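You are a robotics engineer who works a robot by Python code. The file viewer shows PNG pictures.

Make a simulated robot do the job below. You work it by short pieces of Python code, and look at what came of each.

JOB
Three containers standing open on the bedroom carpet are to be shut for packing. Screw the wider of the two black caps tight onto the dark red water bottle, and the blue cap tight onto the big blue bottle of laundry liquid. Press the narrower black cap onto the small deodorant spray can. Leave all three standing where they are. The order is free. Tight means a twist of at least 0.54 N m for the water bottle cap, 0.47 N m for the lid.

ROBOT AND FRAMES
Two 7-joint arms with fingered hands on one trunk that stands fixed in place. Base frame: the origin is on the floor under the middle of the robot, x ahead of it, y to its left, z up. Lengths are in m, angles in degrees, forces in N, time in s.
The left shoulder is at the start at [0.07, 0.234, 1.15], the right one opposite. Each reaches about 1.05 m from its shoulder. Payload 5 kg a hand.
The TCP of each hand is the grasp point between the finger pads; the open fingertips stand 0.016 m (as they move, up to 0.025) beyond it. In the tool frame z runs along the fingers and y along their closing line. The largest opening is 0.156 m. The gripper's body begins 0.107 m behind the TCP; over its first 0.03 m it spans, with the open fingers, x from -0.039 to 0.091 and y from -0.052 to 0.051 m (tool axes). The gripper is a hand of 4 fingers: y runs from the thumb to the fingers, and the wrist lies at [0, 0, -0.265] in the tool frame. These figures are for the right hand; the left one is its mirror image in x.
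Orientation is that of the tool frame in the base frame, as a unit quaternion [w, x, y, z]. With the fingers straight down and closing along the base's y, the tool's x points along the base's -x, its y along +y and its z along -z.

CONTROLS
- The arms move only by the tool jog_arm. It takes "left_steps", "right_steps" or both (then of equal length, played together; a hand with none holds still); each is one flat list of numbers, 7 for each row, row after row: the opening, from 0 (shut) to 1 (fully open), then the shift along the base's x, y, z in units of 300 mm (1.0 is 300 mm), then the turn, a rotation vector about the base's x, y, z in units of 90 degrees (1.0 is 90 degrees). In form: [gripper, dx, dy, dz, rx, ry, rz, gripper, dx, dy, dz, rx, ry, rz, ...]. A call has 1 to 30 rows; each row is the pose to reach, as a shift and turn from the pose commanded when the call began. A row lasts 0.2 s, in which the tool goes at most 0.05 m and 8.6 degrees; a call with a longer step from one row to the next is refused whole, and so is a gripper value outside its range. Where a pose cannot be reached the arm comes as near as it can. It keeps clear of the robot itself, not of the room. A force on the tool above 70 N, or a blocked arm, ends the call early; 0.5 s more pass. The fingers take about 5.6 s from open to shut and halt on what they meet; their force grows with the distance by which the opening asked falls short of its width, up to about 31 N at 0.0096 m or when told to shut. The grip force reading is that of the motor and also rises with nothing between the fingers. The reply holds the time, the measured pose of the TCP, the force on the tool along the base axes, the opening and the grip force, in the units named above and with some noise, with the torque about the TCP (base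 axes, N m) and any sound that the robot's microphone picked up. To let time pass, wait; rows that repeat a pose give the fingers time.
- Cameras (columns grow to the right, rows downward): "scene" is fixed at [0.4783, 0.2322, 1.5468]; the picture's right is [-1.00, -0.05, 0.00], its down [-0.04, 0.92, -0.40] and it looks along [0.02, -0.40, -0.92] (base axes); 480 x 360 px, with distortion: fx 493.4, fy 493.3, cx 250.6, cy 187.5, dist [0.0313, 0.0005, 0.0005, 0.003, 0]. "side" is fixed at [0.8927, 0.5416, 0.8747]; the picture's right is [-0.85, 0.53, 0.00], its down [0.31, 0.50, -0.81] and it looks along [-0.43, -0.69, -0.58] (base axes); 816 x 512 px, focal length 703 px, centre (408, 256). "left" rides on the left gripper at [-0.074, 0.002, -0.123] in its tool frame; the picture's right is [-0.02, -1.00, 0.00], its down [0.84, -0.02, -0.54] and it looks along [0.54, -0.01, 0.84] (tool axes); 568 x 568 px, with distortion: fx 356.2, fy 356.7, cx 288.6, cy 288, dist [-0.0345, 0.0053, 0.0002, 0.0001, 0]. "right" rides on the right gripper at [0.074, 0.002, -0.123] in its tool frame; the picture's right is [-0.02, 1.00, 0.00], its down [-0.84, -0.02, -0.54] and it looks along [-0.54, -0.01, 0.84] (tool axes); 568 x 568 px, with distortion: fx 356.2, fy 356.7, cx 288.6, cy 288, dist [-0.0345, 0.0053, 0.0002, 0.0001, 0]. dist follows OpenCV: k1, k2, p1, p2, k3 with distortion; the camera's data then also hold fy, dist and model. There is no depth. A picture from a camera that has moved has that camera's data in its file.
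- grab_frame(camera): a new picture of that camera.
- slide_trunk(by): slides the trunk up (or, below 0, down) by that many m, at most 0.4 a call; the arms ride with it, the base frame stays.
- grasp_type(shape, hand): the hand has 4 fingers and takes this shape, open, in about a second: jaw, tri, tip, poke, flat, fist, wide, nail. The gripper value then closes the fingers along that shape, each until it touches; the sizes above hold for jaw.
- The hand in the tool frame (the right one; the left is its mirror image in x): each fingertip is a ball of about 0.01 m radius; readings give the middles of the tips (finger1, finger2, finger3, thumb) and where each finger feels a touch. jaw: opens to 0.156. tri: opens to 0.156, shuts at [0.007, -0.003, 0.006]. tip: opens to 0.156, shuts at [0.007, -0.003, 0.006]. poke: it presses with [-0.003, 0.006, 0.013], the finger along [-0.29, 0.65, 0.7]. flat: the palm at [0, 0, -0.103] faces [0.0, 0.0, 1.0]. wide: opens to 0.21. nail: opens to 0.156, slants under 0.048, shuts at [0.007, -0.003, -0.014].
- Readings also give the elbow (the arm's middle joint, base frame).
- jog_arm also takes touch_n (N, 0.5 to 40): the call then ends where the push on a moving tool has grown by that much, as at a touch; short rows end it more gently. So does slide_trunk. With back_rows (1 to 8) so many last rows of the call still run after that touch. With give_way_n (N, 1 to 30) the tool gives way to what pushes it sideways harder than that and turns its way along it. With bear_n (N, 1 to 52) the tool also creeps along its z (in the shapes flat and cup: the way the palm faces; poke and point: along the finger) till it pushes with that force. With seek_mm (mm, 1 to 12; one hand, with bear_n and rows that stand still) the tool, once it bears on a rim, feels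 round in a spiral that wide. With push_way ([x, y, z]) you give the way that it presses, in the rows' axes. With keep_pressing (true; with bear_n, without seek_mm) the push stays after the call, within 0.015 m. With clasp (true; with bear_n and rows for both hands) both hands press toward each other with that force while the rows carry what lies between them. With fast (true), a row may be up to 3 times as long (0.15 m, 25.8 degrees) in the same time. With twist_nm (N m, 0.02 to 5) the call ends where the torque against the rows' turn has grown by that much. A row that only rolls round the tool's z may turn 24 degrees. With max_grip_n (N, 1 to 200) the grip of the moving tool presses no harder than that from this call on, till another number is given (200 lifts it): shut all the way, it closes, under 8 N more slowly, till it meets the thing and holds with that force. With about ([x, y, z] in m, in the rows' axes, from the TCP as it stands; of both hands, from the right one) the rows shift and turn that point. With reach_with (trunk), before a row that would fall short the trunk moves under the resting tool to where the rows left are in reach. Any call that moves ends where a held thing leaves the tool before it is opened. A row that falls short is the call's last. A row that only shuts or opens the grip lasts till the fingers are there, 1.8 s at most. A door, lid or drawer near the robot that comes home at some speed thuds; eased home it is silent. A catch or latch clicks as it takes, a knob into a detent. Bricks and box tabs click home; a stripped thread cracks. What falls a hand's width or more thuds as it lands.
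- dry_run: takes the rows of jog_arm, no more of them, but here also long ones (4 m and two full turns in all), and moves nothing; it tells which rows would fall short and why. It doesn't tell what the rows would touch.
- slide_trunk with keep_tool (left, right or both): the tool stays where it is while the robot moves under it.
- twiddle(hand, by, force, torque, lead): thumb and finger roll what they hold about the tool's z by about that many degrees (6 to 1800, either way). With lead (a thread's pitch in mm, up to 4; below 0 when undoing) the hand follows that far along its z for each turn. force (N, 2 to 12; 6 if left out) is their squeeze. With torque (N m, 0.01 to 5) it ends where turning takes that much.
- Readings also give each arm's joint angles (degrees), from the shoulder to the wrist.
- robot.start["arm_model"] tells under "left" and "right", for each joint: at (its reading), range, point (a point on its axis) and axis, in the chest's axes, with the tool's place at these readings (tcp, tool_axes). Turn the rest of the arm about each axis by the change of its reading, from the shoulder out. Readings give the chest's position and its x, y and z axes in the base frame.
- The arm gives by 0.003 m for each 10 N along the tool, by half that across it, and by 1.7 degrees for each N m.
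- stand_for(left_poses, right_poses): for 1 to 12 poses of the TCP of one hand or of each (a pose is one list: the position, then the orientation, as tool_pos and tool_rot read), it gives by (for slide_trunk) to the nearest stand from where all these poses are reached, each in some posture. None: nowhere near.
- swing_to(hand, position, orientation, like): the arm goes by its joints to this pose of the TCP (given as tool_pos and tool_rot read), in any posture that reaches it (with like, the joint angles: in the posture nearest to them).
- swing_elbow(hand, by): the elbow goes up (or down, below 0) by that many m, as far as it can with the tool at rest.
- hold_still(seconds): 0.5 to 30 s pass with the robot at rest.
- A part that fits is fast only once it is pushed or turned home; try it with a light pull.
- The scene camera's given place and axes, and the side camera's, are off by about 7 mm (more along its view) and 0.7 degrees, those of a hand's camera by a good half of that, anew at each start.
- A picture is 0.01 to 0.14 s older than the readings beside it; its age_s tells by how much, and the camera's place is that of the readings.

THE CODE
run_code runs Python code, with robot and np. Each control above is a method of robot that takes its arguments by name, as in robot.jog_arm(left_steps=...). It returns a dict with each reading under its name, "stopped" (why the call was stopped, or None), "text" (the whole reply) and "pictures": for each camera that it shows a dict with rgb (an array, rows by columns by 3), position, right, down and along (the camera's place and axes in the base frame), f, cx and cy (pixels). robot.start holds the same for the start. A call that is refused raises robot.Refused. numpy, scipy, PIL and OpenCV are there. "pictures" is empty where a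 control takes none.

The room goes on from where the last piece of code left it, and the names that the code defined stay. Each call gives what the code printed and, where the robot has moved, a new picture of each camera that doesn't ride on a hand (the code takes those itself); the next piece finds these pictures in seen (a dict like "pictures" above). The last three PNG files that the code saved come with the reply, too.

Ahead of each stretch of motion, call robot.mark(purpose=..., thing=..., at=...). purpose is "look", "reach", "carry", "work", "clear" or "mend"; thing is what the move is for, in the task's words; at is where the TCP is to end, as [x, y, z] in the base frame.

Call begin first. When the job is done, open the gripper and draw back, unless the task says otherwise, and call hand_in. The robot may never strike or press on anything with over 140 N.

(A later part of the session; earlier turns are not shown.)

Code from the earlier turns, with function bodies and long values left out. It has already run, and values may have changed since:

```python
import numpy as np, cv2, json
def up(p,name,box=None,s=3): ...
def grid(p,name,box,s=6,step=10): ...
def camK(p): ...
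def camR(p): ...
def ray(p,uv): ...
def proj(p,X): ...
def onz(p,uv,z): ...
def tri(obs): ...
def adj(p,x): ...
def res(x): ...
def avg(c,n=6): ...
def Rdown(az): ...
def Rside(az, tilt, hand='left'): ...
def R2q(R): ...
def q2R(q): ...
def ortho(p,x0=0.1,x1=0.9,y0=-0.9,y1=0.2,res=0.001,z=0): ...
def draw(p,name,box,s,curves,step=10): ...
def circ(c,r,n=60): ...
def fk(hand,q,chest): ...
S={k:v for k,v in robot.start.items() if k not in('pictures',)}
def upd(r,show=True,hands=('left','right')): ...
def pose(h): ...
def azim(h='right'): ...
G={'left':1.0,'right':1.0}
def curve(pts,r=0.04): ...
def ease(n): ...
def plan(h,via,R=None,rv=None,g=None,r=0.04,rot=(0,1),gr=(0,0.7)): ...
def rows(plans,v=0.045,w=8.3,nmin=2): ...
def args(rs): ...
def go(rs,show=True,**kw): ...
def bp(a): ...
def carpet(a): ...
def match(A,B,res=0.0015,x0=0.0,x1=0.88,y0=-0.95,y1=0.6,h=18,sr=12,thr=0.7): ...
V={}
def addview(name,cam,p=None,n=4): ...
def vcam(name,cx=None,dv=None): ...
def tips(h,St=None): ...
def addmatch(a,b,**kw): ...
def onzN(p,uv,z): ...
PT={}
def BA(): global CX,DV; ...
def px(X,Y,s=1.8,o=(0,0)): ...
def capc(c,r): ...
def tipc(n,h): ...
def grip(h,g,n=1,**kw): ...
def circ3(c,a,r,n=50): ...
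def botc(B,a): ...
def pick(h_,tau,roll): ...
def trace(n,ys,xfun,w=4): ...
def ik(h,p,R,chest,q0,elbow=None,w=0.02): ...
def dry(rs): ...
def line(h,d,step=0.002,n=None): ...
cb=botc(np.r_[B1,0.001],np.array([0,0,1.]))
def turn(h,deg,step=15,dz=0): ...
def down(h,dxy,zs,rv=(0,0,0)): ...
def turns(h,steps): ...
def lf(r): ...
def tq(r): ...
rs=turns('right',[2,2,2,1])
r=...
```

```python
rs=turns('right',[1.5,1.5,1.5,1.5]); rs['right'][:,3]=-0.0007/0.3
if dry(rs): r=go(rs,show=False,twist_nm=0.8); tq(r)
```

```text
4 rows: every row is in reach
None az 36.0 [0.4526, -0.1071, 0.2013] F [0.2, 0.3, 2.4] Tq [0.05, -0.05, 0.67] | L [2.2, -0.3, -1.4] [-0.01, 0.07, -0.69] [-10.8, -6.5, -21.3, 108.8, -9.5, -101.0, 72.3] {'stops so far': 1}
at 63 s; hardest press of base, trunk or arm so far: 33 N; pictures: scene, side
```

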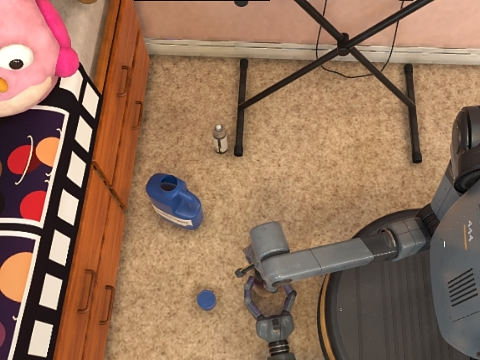

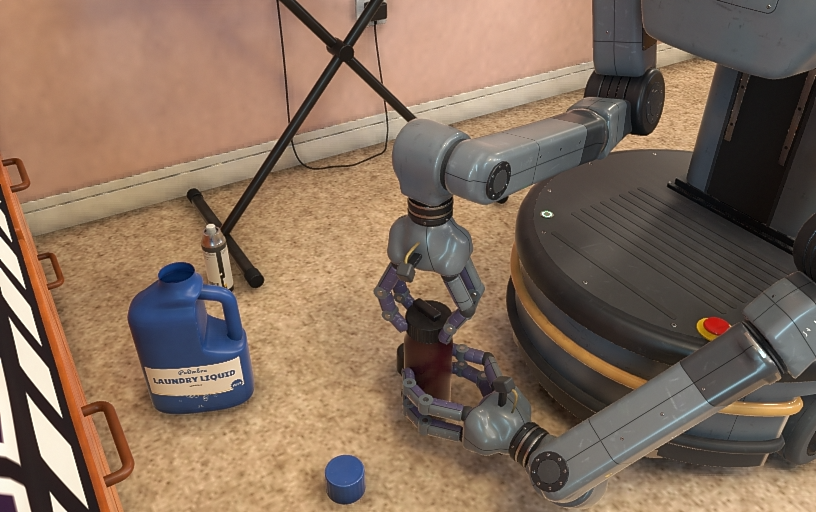

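```python
rs=turns('right',[0.6,0.6,0])
r=go(rs,show=False); tq(r)
addview('right15','right');addview('side15','side');addview('left15','left')
T=pose('right')[0]; cc=[(circ(T+[0,0,0.0065],0.0335),(255,0,255)),(circ(T-[0,0,0.0187],0.0335),(255,255,255))]
draw(vcam('right15'),'a.png',(170,70,400,360),4,cb+cc,20);draw(vcam('side15'),'b.png',(380,280,480,360),11,cc); up(V['left15']['p'],'c.png',(100,0,500,200),2.5)
```

```text
None az 34.2 [0.4524, -0.106, 0.2005] F [-1.3, 0.2, 0.1] Tq [0.02, -0.05, 0.83] | L [0.7, -0.7, -3.0] [-0.02, 0.11, -0.83] [-11.1, -7.0, -21.2, 108.8, -10.2, -100.7, 73.7] {'stops so far': 1}
at 64 s; hardest press of base, trunk or arm so far: 33 N; pictures: scene, side, a.png, b.png, c.png
```

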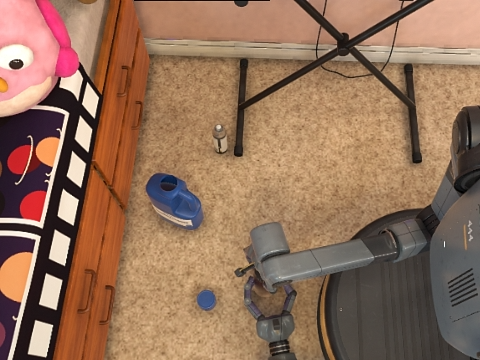

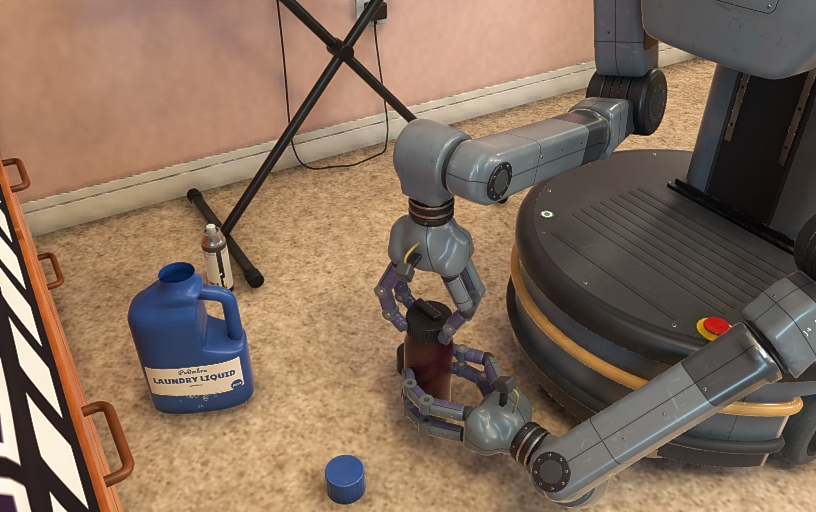

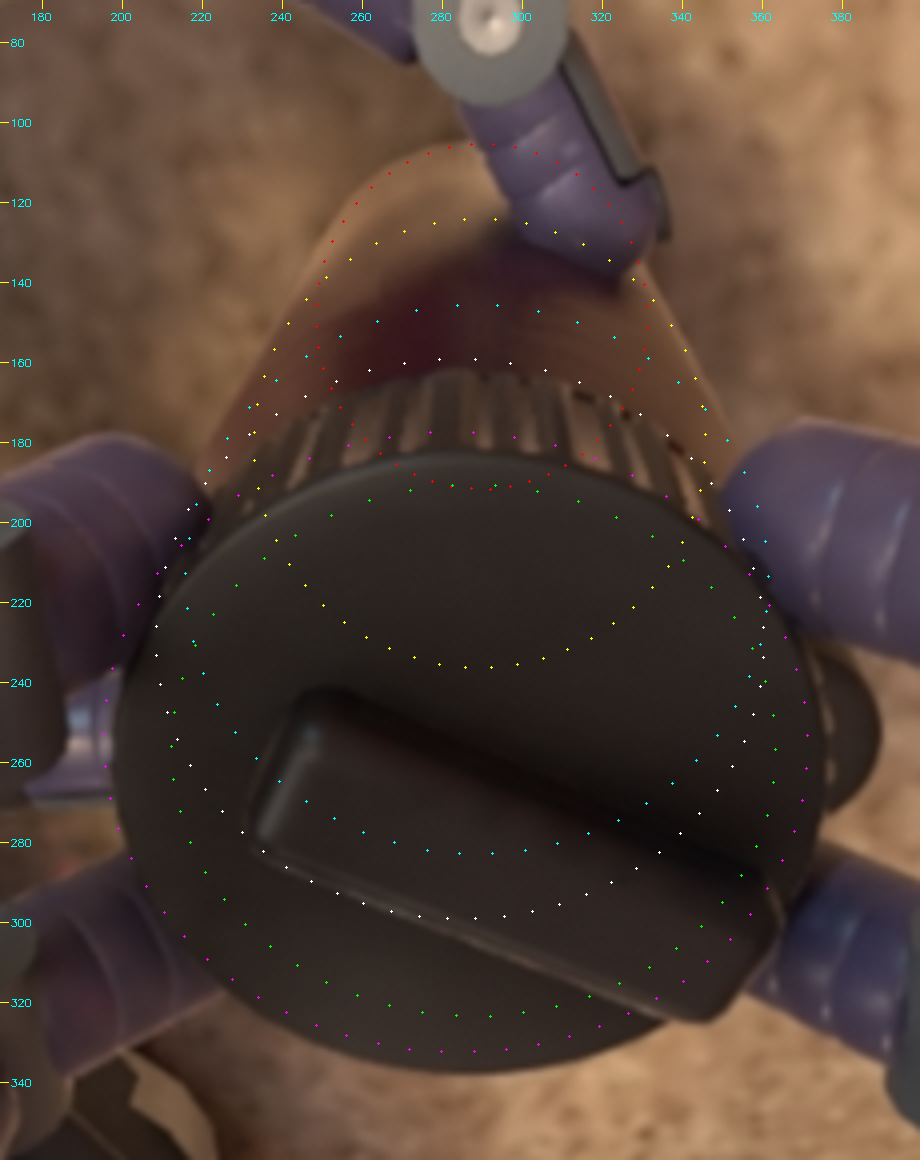

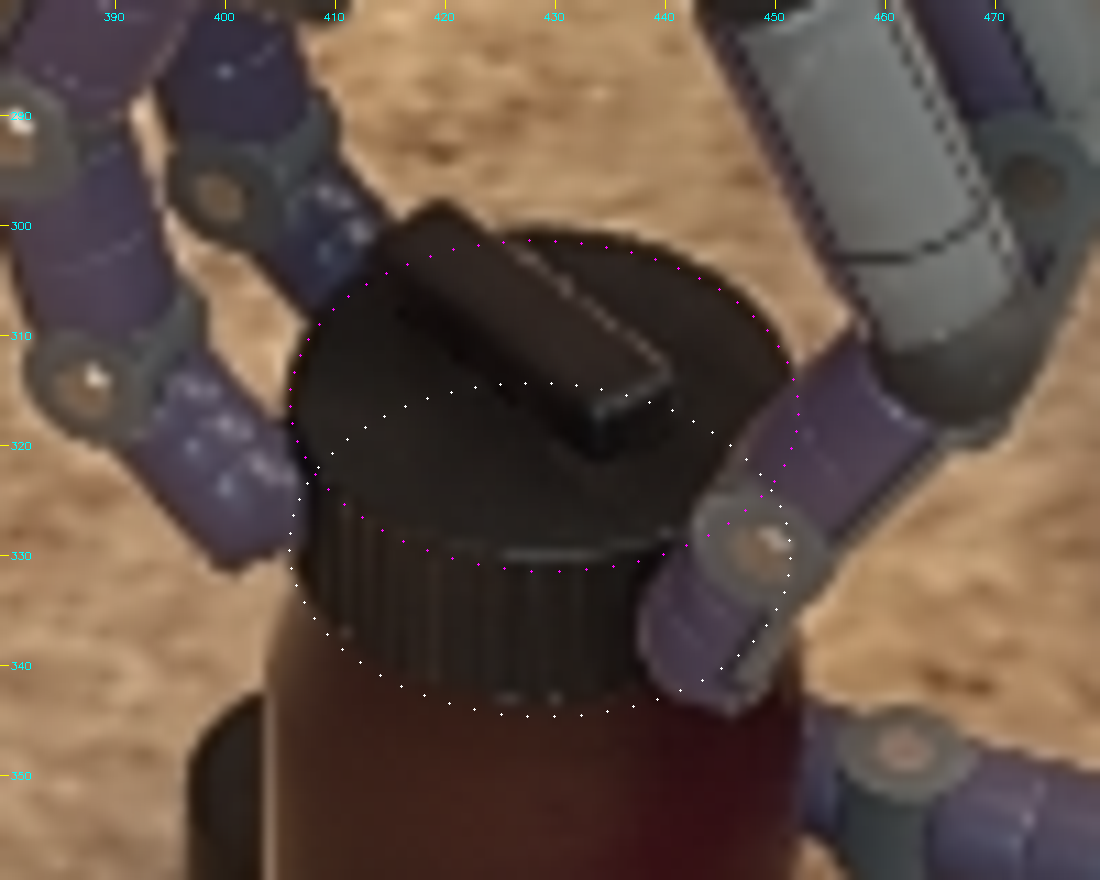

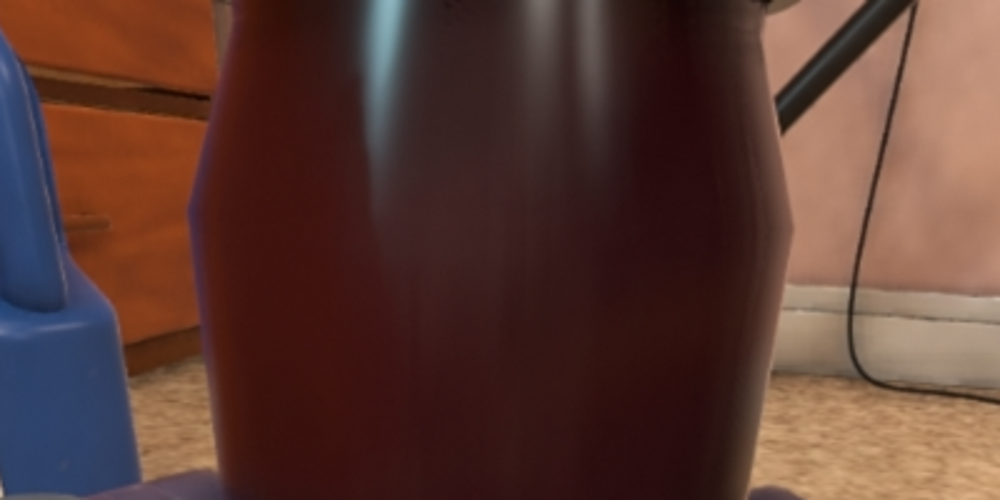

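```python
NAR=PT['narrow'][:2].copy()
robot.mark(purpose='clear',thing='wider black cap',at=[0.4524,-0.107,0.26])
r=grip('right',0.49,n=1)
T=pose('right')[0]; a0=azim()
if S['right_width']>0.07:
    robot.mark(purpose='reach',thing='narrower black cap',at=[float(NAR[0]),float(NAR[1]),0.031])
    pl=plan('right',[[0.4524,-0.1075,0.265],np.r_[NAR+[-0.003,-0.008],0.262]],rv=[0,0,251-a0],R=Rdown(251),r=0.012,rot=(0.28,1),g=0.40,gr=(0.4,1))
    rs={'right':np.array([pl(s) for s in np.r_[0.05,0.15,0.26,0.28+0.72*ease(15)]])}
    print(np.round(rs['right'][:6]*[1,.3,.3,.3,90,90,90],3))
    if dry(rs): r=go(rs,fast=True)
addview('r16','right')
draw(vcam('r16'),'a.png',(0,0,568,568),2,cb+capc(PT['narrow'],0.0225),50)
```

```text
stopped: None clock 65.5 chest [-0.0002, 0.0001, 0.7661] {'hardest press of base, trunk or arm so far': '33 N', 'stops so far': 1}
   right {'tool_pos': [0.453, -0.1067, 0.1997], 'tool_rot': [-0.004, 0.958, 0.286, -0.001], 'ft_force': [0.0, 0.1, 0.6], 'mean force': [-0.03, -0.03, 0.45], 'wrist_torque': [0.01, 0.03, 0.01], 'width': 0.0754, 'grasp_force': 0.0, 'shape': 'jaw', 'fingertips': [[0.0214, 0.0478, 0.0052], [-0.0217, 0.0473, 0.0056], [-0.0221, -0.046, 0.0053], [0.0224, -0.0477, 0.0062]], 'joint angles': [-11.2, -7.3, -21.0, 108.6, -10.5, -100.6, 74.5], 'elbow': [0.0322, -0.1763, 0.4194], "joints allow a turn about the tool's z of": [0.0, -300.0]}
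[[ 0.49  -0.    -0.     0.009  0.     0.     0.   ]
 [ 0.49  -0.    -0.     0.027  0.     0.     0.   ]
 [ 0.49  -0.    -0.001  0.046  0.     0.     0.   ]
 [ 0.49  -0.    -0.001  0.053  0.006  0.013  6.5  ]
 [ 0.49  -0.001 -0.002  0.061  0.022  0.036 19.5  ]
 [ 0.49  -0.004 -0.01   0.065  0.05   0.061 35.751]]
18 rows: every row is in reach
stopped: None clock 69.5 chest [-0.0002, -0.0, 0.7664] {'hardest press of base, trunk or arm so far': '33 N', 'stops so far': 1}
   right {'tool_pos': [0.4166, -0.2188, 0.2639], 'tool_rot': [0.001, -0.581, 0.814, 0.002], 'ft_force': [0.2, 0.2, 0.2], 'wrist_torque': [0.03, 0.0, 0.01], 'width': 0.0634, 'grasp_force': 0.2, 'shape': 'jaw', 'fingertips': [[0.0215, 0.0411, 0.0056], [-0.0222, 0.0407, 0.0063], [-0.0221, -0.0402, 0.0057], [0.0218, -0.0412, 0.0063]], 'joint angles': [5.5, 59.5, -43.9, 132.3, 43.4, -87.0, -103.9], 'elbow': [0.1116, -0.5265, 0.5732], "joints allow a turn about the tool's z of": [260.0, -70.0]}
at 70 s; hardest press of base, trunk or arm so far: 33 N; pictures: scene, side, a.png
```

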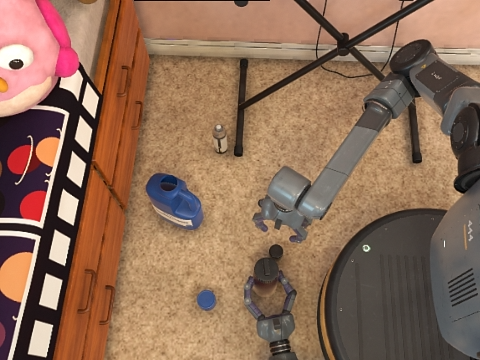

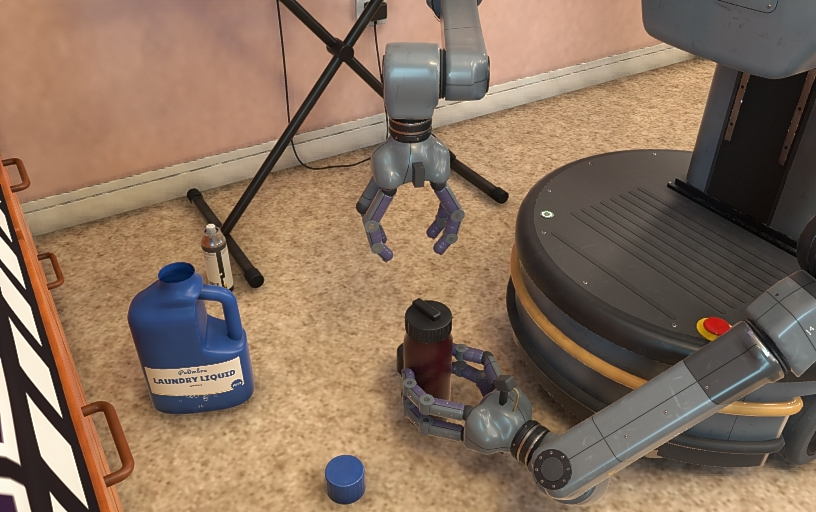

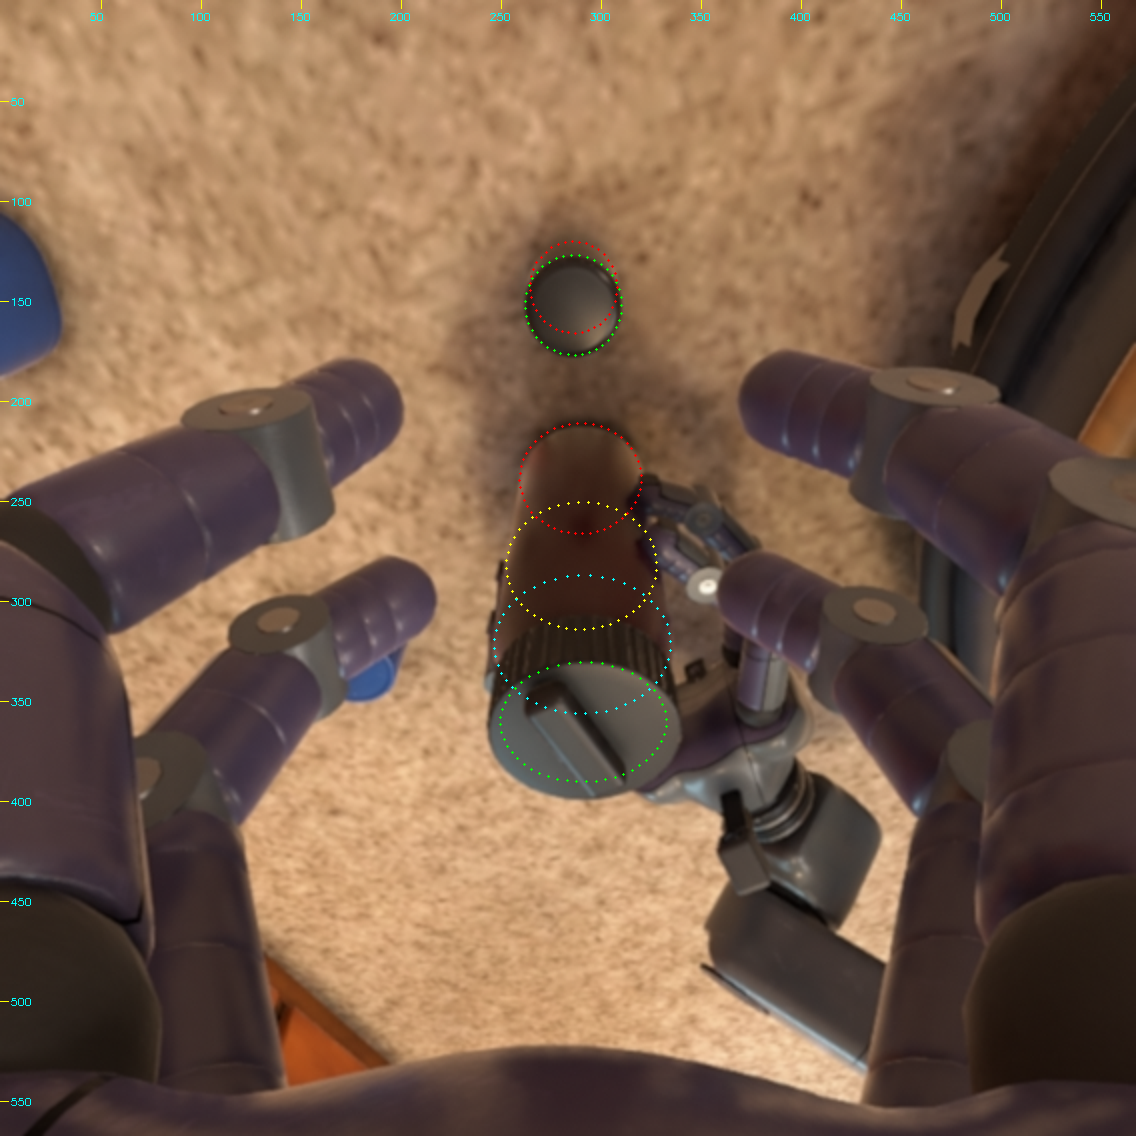

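```python
rs=rows({'right':plan('right',[np.r_[NAR+[-0.002,-0.006],0.11],np.r_[NAR,0.06],np.r_[NAR,0.031]],R=Rdown(251))},v=0.025)
if dry(rs): r=go(rs)
addview('r17','right')
draw(vcam('r17'),'a.png',(130,110,440,400),4,capc(PT['narrow'],0.0225)+tipc('r17','right'),20)
if not r['stopped'] and np.linalg.norm(pose('right')[0][:2]-NAR)<0.003:
    r=grip('right',0.0,n=1,max_grip_n=22)
    addview('r18','right'); T=pose('right')[0]
    draw(vcam('r18'),'b.png',(130,110,440,400),4,capc(np.r_[T[:2],0.0385],0.0225)+tipc('r18','right'),20)
```

```text
11 rows: every row is in reach
stopped: None clock 72.2 chest [-0.0002, 0.0001, 0.7661] {'hardest press of base, trunk or arm so far': '33 N', 'stops so far': 1}
   right {'tool_pos': [0.4187, -0.2116, 0.0288], 'tool_rot': [-0.001, -0.58, 0.814, 0.0], 'ft_force': [-0.1, 1.0, -0.9], 'wrist_torque': [0.03, 0.0, -0.02], 'width': 0.0634, 'grasp_force': 0.0, 'shape': 'jaw', 'fingertips': [[0.0215, 0.0411, 0.0056], [-0.0222, 0.0407, 0.0063], [-0.0221, -0.0402, 0.0057], [0.0218, -0.0412, 0.0063]], 'joint angles': [5.9, 41.6, -57.0, 97.1, 29.1, -66.6, -110.6], 'elbow': [0.117, -0.4437, 0.4903], "joints allow a turn about the tool's z of": [210.0, -70.0]}
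stopped: None clock 74.5 chest [-0.0002, -0.0, 0.7661] {'hardest press of base, trunk or arm so far': '33 N', 'stops so far': 1}
   right {'tool_pos': [0.4186, -0.2114, 0.0288], 'tool_rot': [-0.001, -0.58, 0.815, 0.0], 'ft_force': [0.3, 0.5, -0.1], 'mean force': [-0.07, 0.05, -0.01], 'wrist_torque': [0.05, -0.01, -0.03], 'width': 0.0257, 'grasp_force': 16.6, 'shape': 'jaw', 'fingertips': [[0.0218, 0.0205, 0.0049], [-0.0218, 0.02, 0.0051], [-0.0226, -0.0202, 0.0046], [0.0233, -0.0194, 0.0055]], 'touch': [[0.0176, 0.0159, 0.005], [-0.0181, 0.0164, 0.0048], [-0.0163, -0.0151, 0.0058], [0.0188, -0.0136, 0.0054]], 'joint angles': [5.9, 41.6, -57.0, 97.2, 29.1, -66.5, -110.6], 'elbow': [0.1165, -0.4483, 0.4906], "joints allow a turn about the tool's z of": [210.0, -70.0]}
at 74 s; hardest press of base, trunk or arm so far: 33 N; pictures: scene, side, a.png, b.png
```

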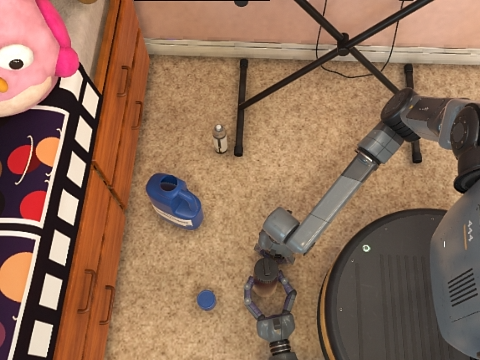

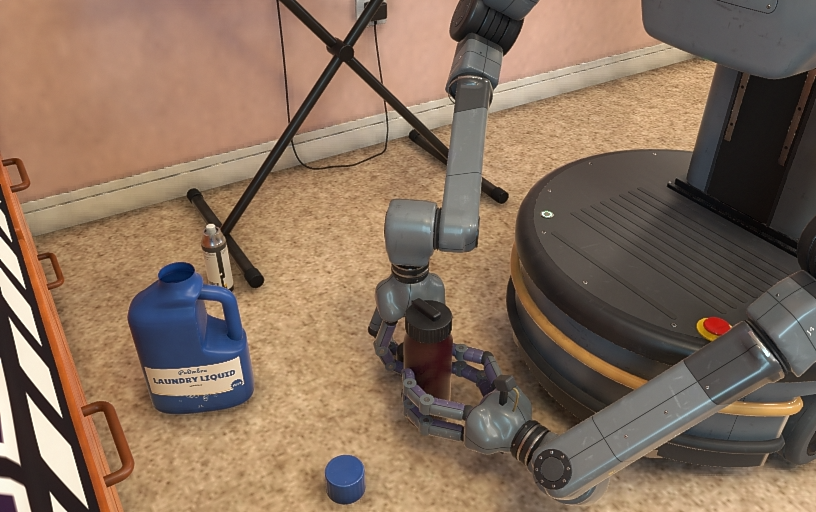

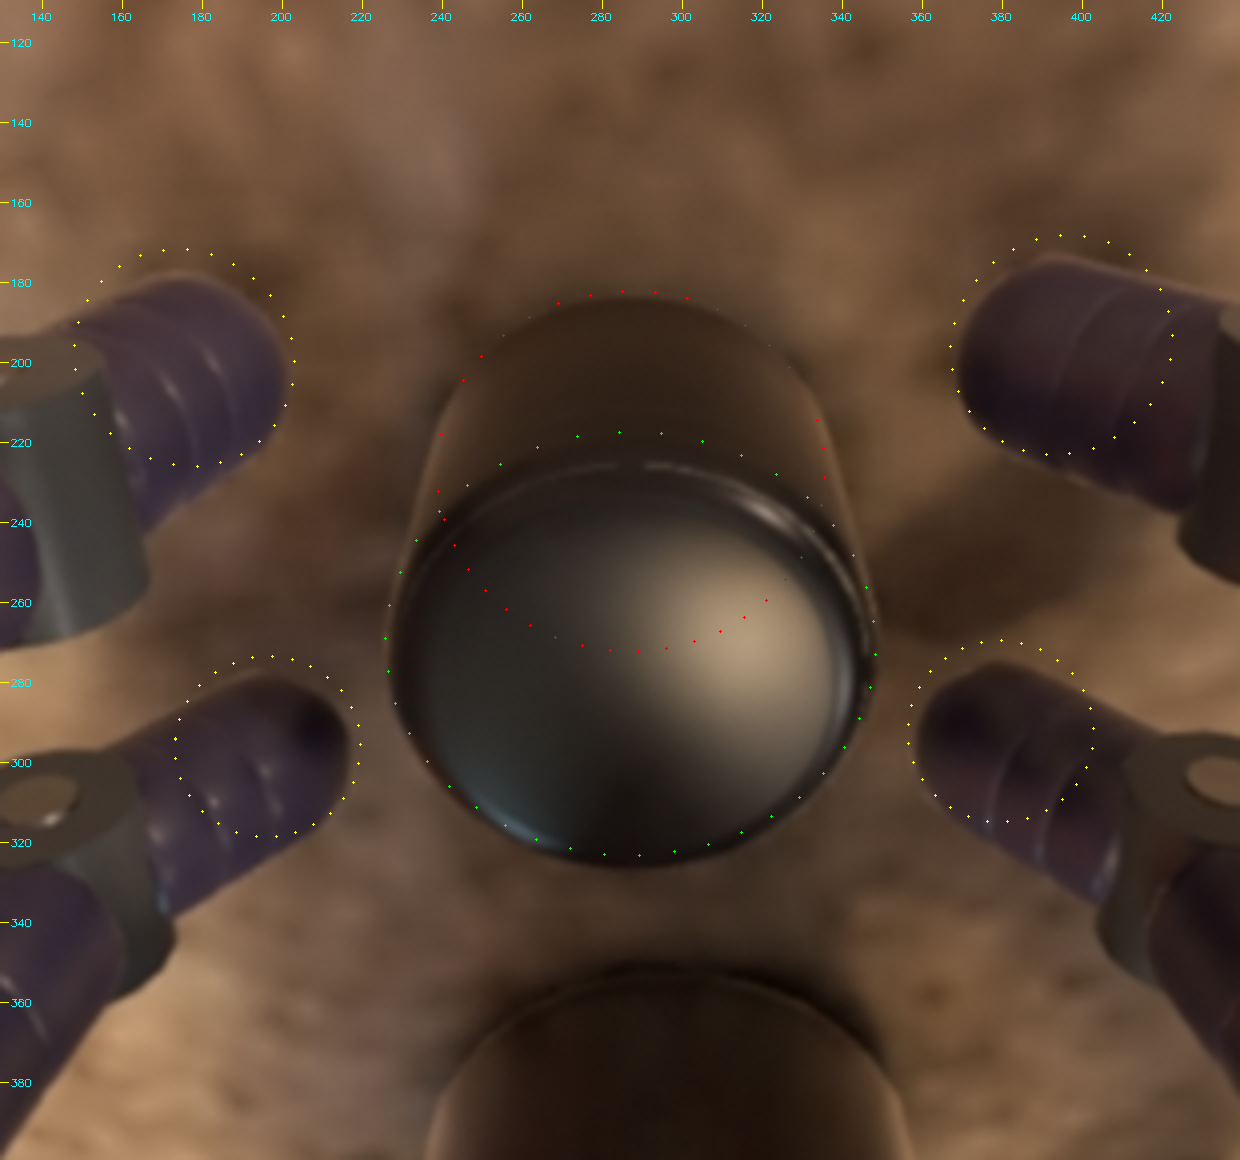

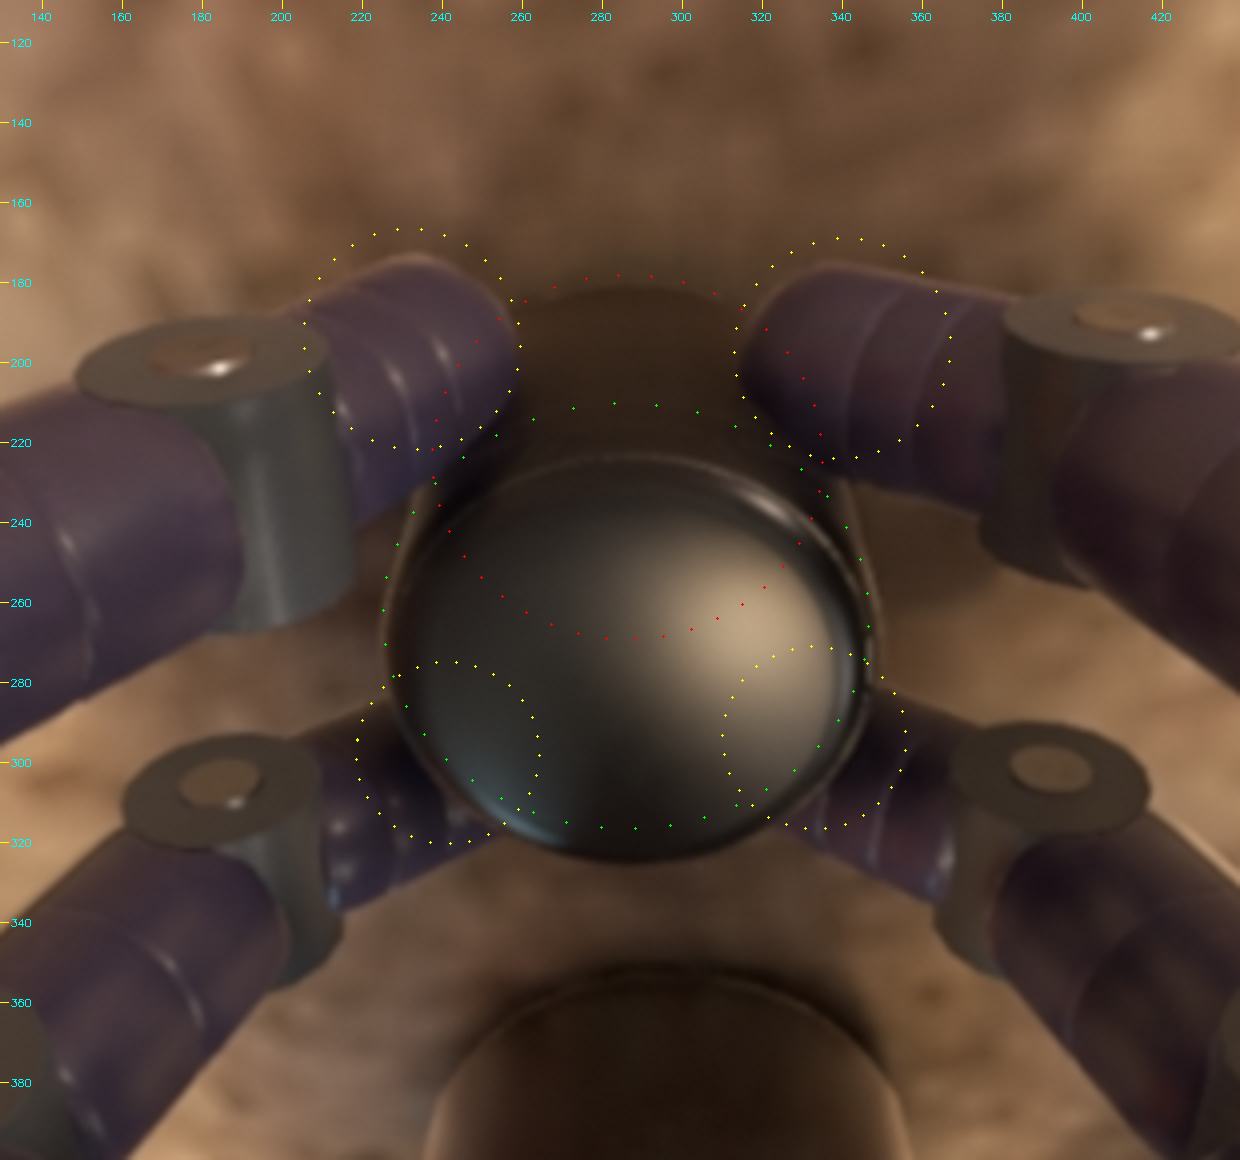

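```python
CAN=PT['nozzle'][:2].copy()
robot.mark(purpose='carry',thing='narrower black cap',at=[float(CAN[0]),float(CAN[1]),0.15])
rs=rows({'right':plan('right',[[0.417,-0.218,0.06],[0.43,-0.35,0.15],[0.56,-0.52,0.24],np.r_[CAN,0.24]],R=Rdown(170),rot=(0.22,1),r=0.06)},v=0.035)
if dry(rs): r=go(rs)
for c in('right','side','scene'): addview(c+'19',c)
def canc(c): return [(circ(np.r_[c,0.153],0.006,16),(0,255,0)),(circ(np.r_[c,0.137],0.014,30),(0,255,255)),(circ(np.r_[c,0.113],0.0225,40),(255,255,0)),(circ(np.r_[c,0.003],0.0225,40),(255,0,0))]
T=pose('right')[0]; cc=[(circ(T+[0,0,0.009],0.0225),(255,0,255)),(circ(T-[0,0,0.028],0.0225),(255,255,255))]
draw(vcam('right19'),'a.png',(220,100,360,220),8,canc(CAN)+cc,10);draw(vcam('side19'),'b.png',(160,150,260,300),8,canc(CAN)+cc);draw(vcam('right'),'c.png',(135,235,215,325),11,canc(CAN))
```

```text
17 rows: every row is in reach
stopped: None clock 78.4 chest [-0.0002, -0.0, 0.7663] {'hardest press of base, trunk or arm so far': '33 N', 'stops so far': 1}
   right {'tool_pos': [0.6206, -0.5858, 0.2425], 'tool_rot': [-0.002, 0.085, 0.996, -0.001], 'ft_force': [-0.9, -1.2, 0.5], 'wrist_torque': [-0.01, 0.0, -0.01], 'width': 0.0255, 'grasp_force': 22.2, 'shape': 'jaw', 'fingertips': [[0.0218, 0.0205, 0.0049], [-0.0222, 0.019, 0.0053], [-0.0226, -0.0202, 0.0046], [0.0231, -0.0184, 0.0057]], 'touch': [[0.0185, 0.0158, 0.0048], [-0.0178, 0.0165, 0.0053], [-0.0182, -0.0149, 0.0051], [0.019, -0.0146, 0.0045]], 'joint angles': [28.2, 52.4, -30.5, 70.4, 58.1, -82.7, -78.6], 'elbow': [0.2021, -0.5035, 0.579], "joints allow a turn about the tool's z of": [290.0, -90.0]}
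at 78 s; hardest press of base, trunk or arm so far: 33 N; pictures: scene, side, a.png, b.png, c.png
```

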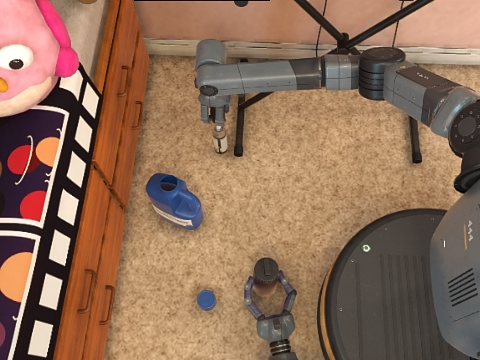

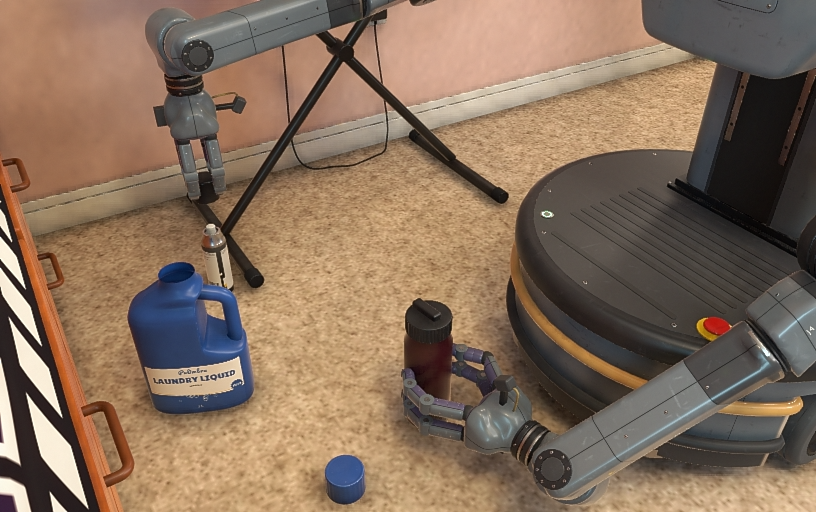

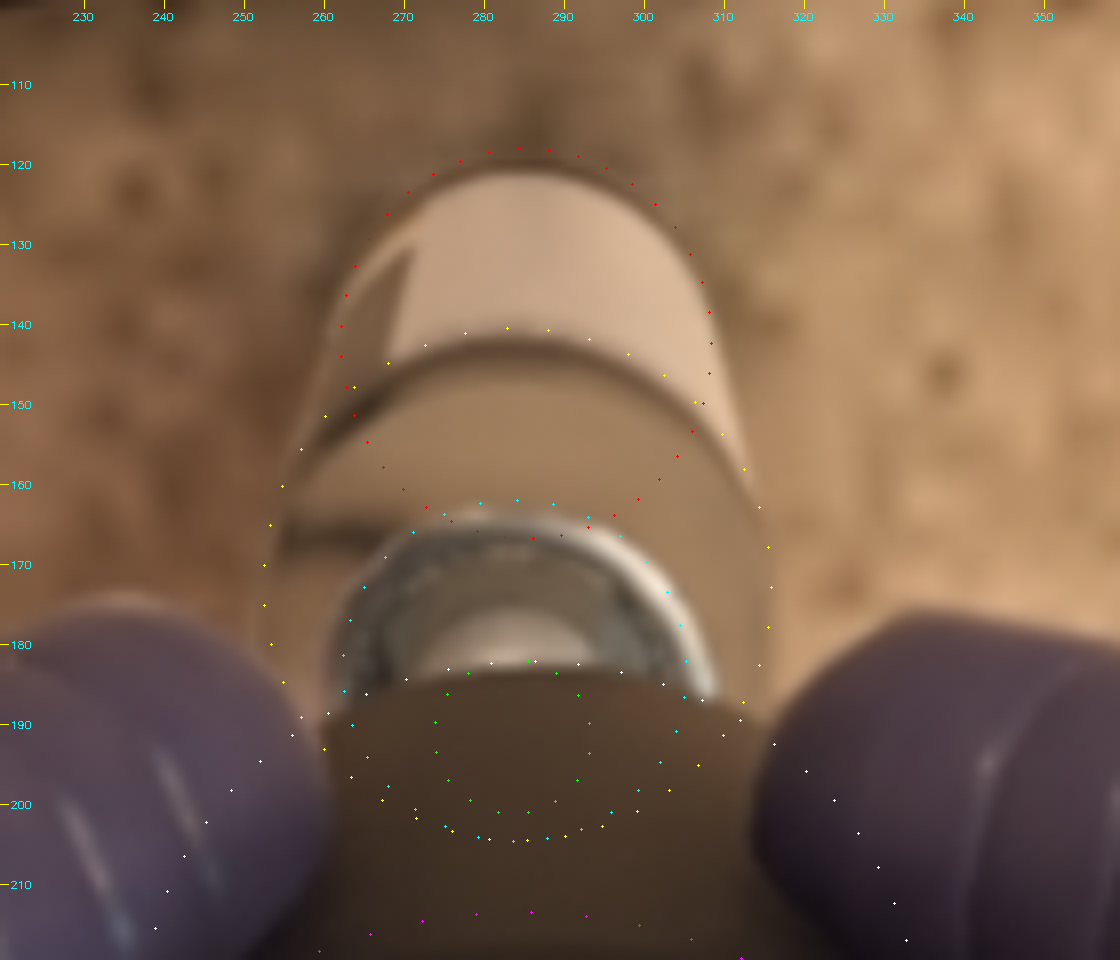

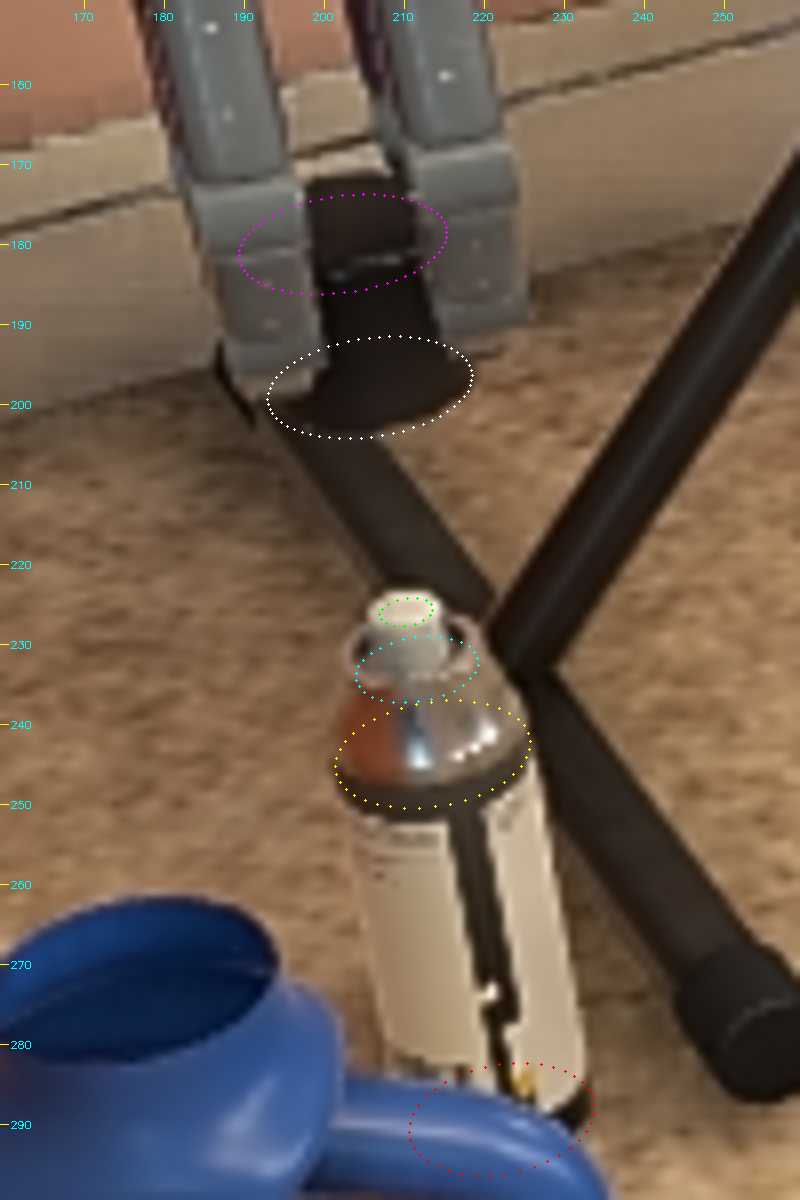

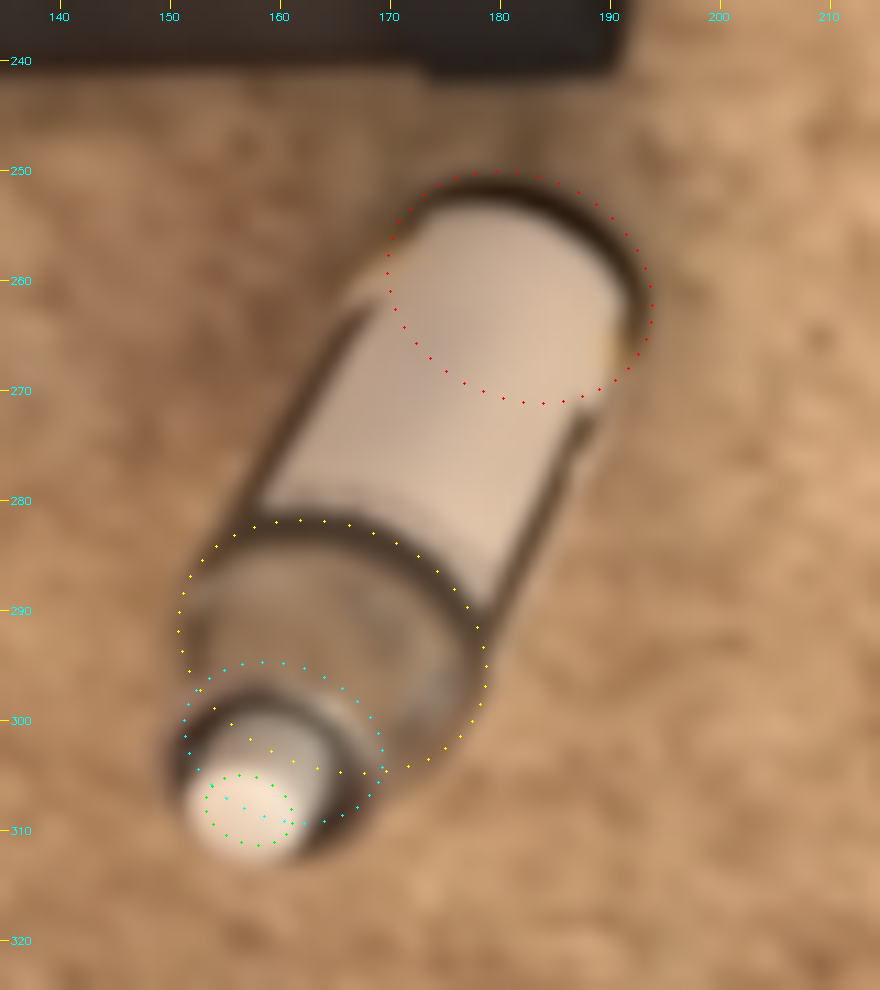

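```python
rs=rows({'right':plan('right',[np.r_[CAN,0.19]],R=Rdown(170))},v=0.008,nmin=9)
rs['left']=np.array([[0.74,0,0,0,0,0,0]]*len(rs['right']))
if dry(rs): r=go(rs)
for c in('right','side','scene','left'): addview(c+'20',c)
def canc(c): return [(circ(np.r_[c,0.153],0.008,16),(0,255,0)),(circ(np.r_[c,0.142],0.015,30),(0,255,255)),(circ(np.r_[c,0.117],0.0228,40),(255,255,0)),(circ(np.r_[c,0.004],0.0228,40),(255,0,0))]
T=pose('right')[0]; cc=[(circ(T+[0,0,0.011],0.0225),(255,0,255)),(circ(T-[0,0,0.028],0.0228),(255,255,255))]
draw(vcam('right20'),'a.png',(220,110,360,230),8,canc(CAN)+cc,10);draw(vcam('side20'),'b.png',(170,180,250,270),12,canc(CAN)+cc);up(V['left20']['p'],'c.png',s=1.6)
```

```text
9 rows: every row is in reach
stopped: None clock 80.7 chest [-0.0002, -0.0, 0.7663] {'hardest press of base, trunk or arm so far': '33 N', 'stops so far': 1}
   right {'tool_pos': [0.6224, -0.588, 0.1898], 'tool_rot': [0.002, 0.089, 0.996, 0.0], 'ft_force': [0.2, -0.1, 0.0], 'wrist_torque': [-0.02, 0.03, 0.04], 'width': 0.0254, 'grasp_force': 22.0, 'shape': 'jaw', 'fingertips': [[0.0218, 0.0205, 0.0049], [-0.0222, 0.019, 0.0053], [-0.0226, -0.0202, 0.0046], [0.0237, -0.0196, 0.0053]], 'touch': [[0.0182, 0.0156, 0.0052], [-0.0176, 0.0161, 0.0049], [-0.0182, -0.016, 0.0042], [0.0185, -0.0141, 0.0049]], 'joint angles': [29.2, 48.1, -32.7, 62.4, 56.2, -77.2, -81.2], 'elbow': [0.2146, -0.4837, 0.5637], "joints allow a turn about the tool's z of": [280.0, -90.0]}
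   left {'tool_pos': [0.4528, -0.1041, 0.0946], 'tool_rot': [0.562, 0.434, 0.554, -0.435], 'ft_force': [-0.1, 0.6, 0.3], 'wrist_torque': [0.02, 0.03, 0.04], 'width': 0.1103, 'grasp_force': 0.1, 'shape': 'jaw', 'fingertips': [[-0.0217, 0.0671, 0.0059], [0.022, 0.0676, 0.0057], [0.0219, -0.067, 0.0055], [-0.0224, -0.0661, 0.0052]], 'joint angles': [5.7, 9.0, -29.8, 51.6, 126.9, -62.9, -43.4], 'elbow': [0.1343, 0.2707, 0.4225], "joints allow a turn about the tool's z of": [40.0, -220.0]}
at 81 s; hardest press of base, trunk or arm so far: 33 N; pictures: scene, side, a.png, b.png, c.png
```

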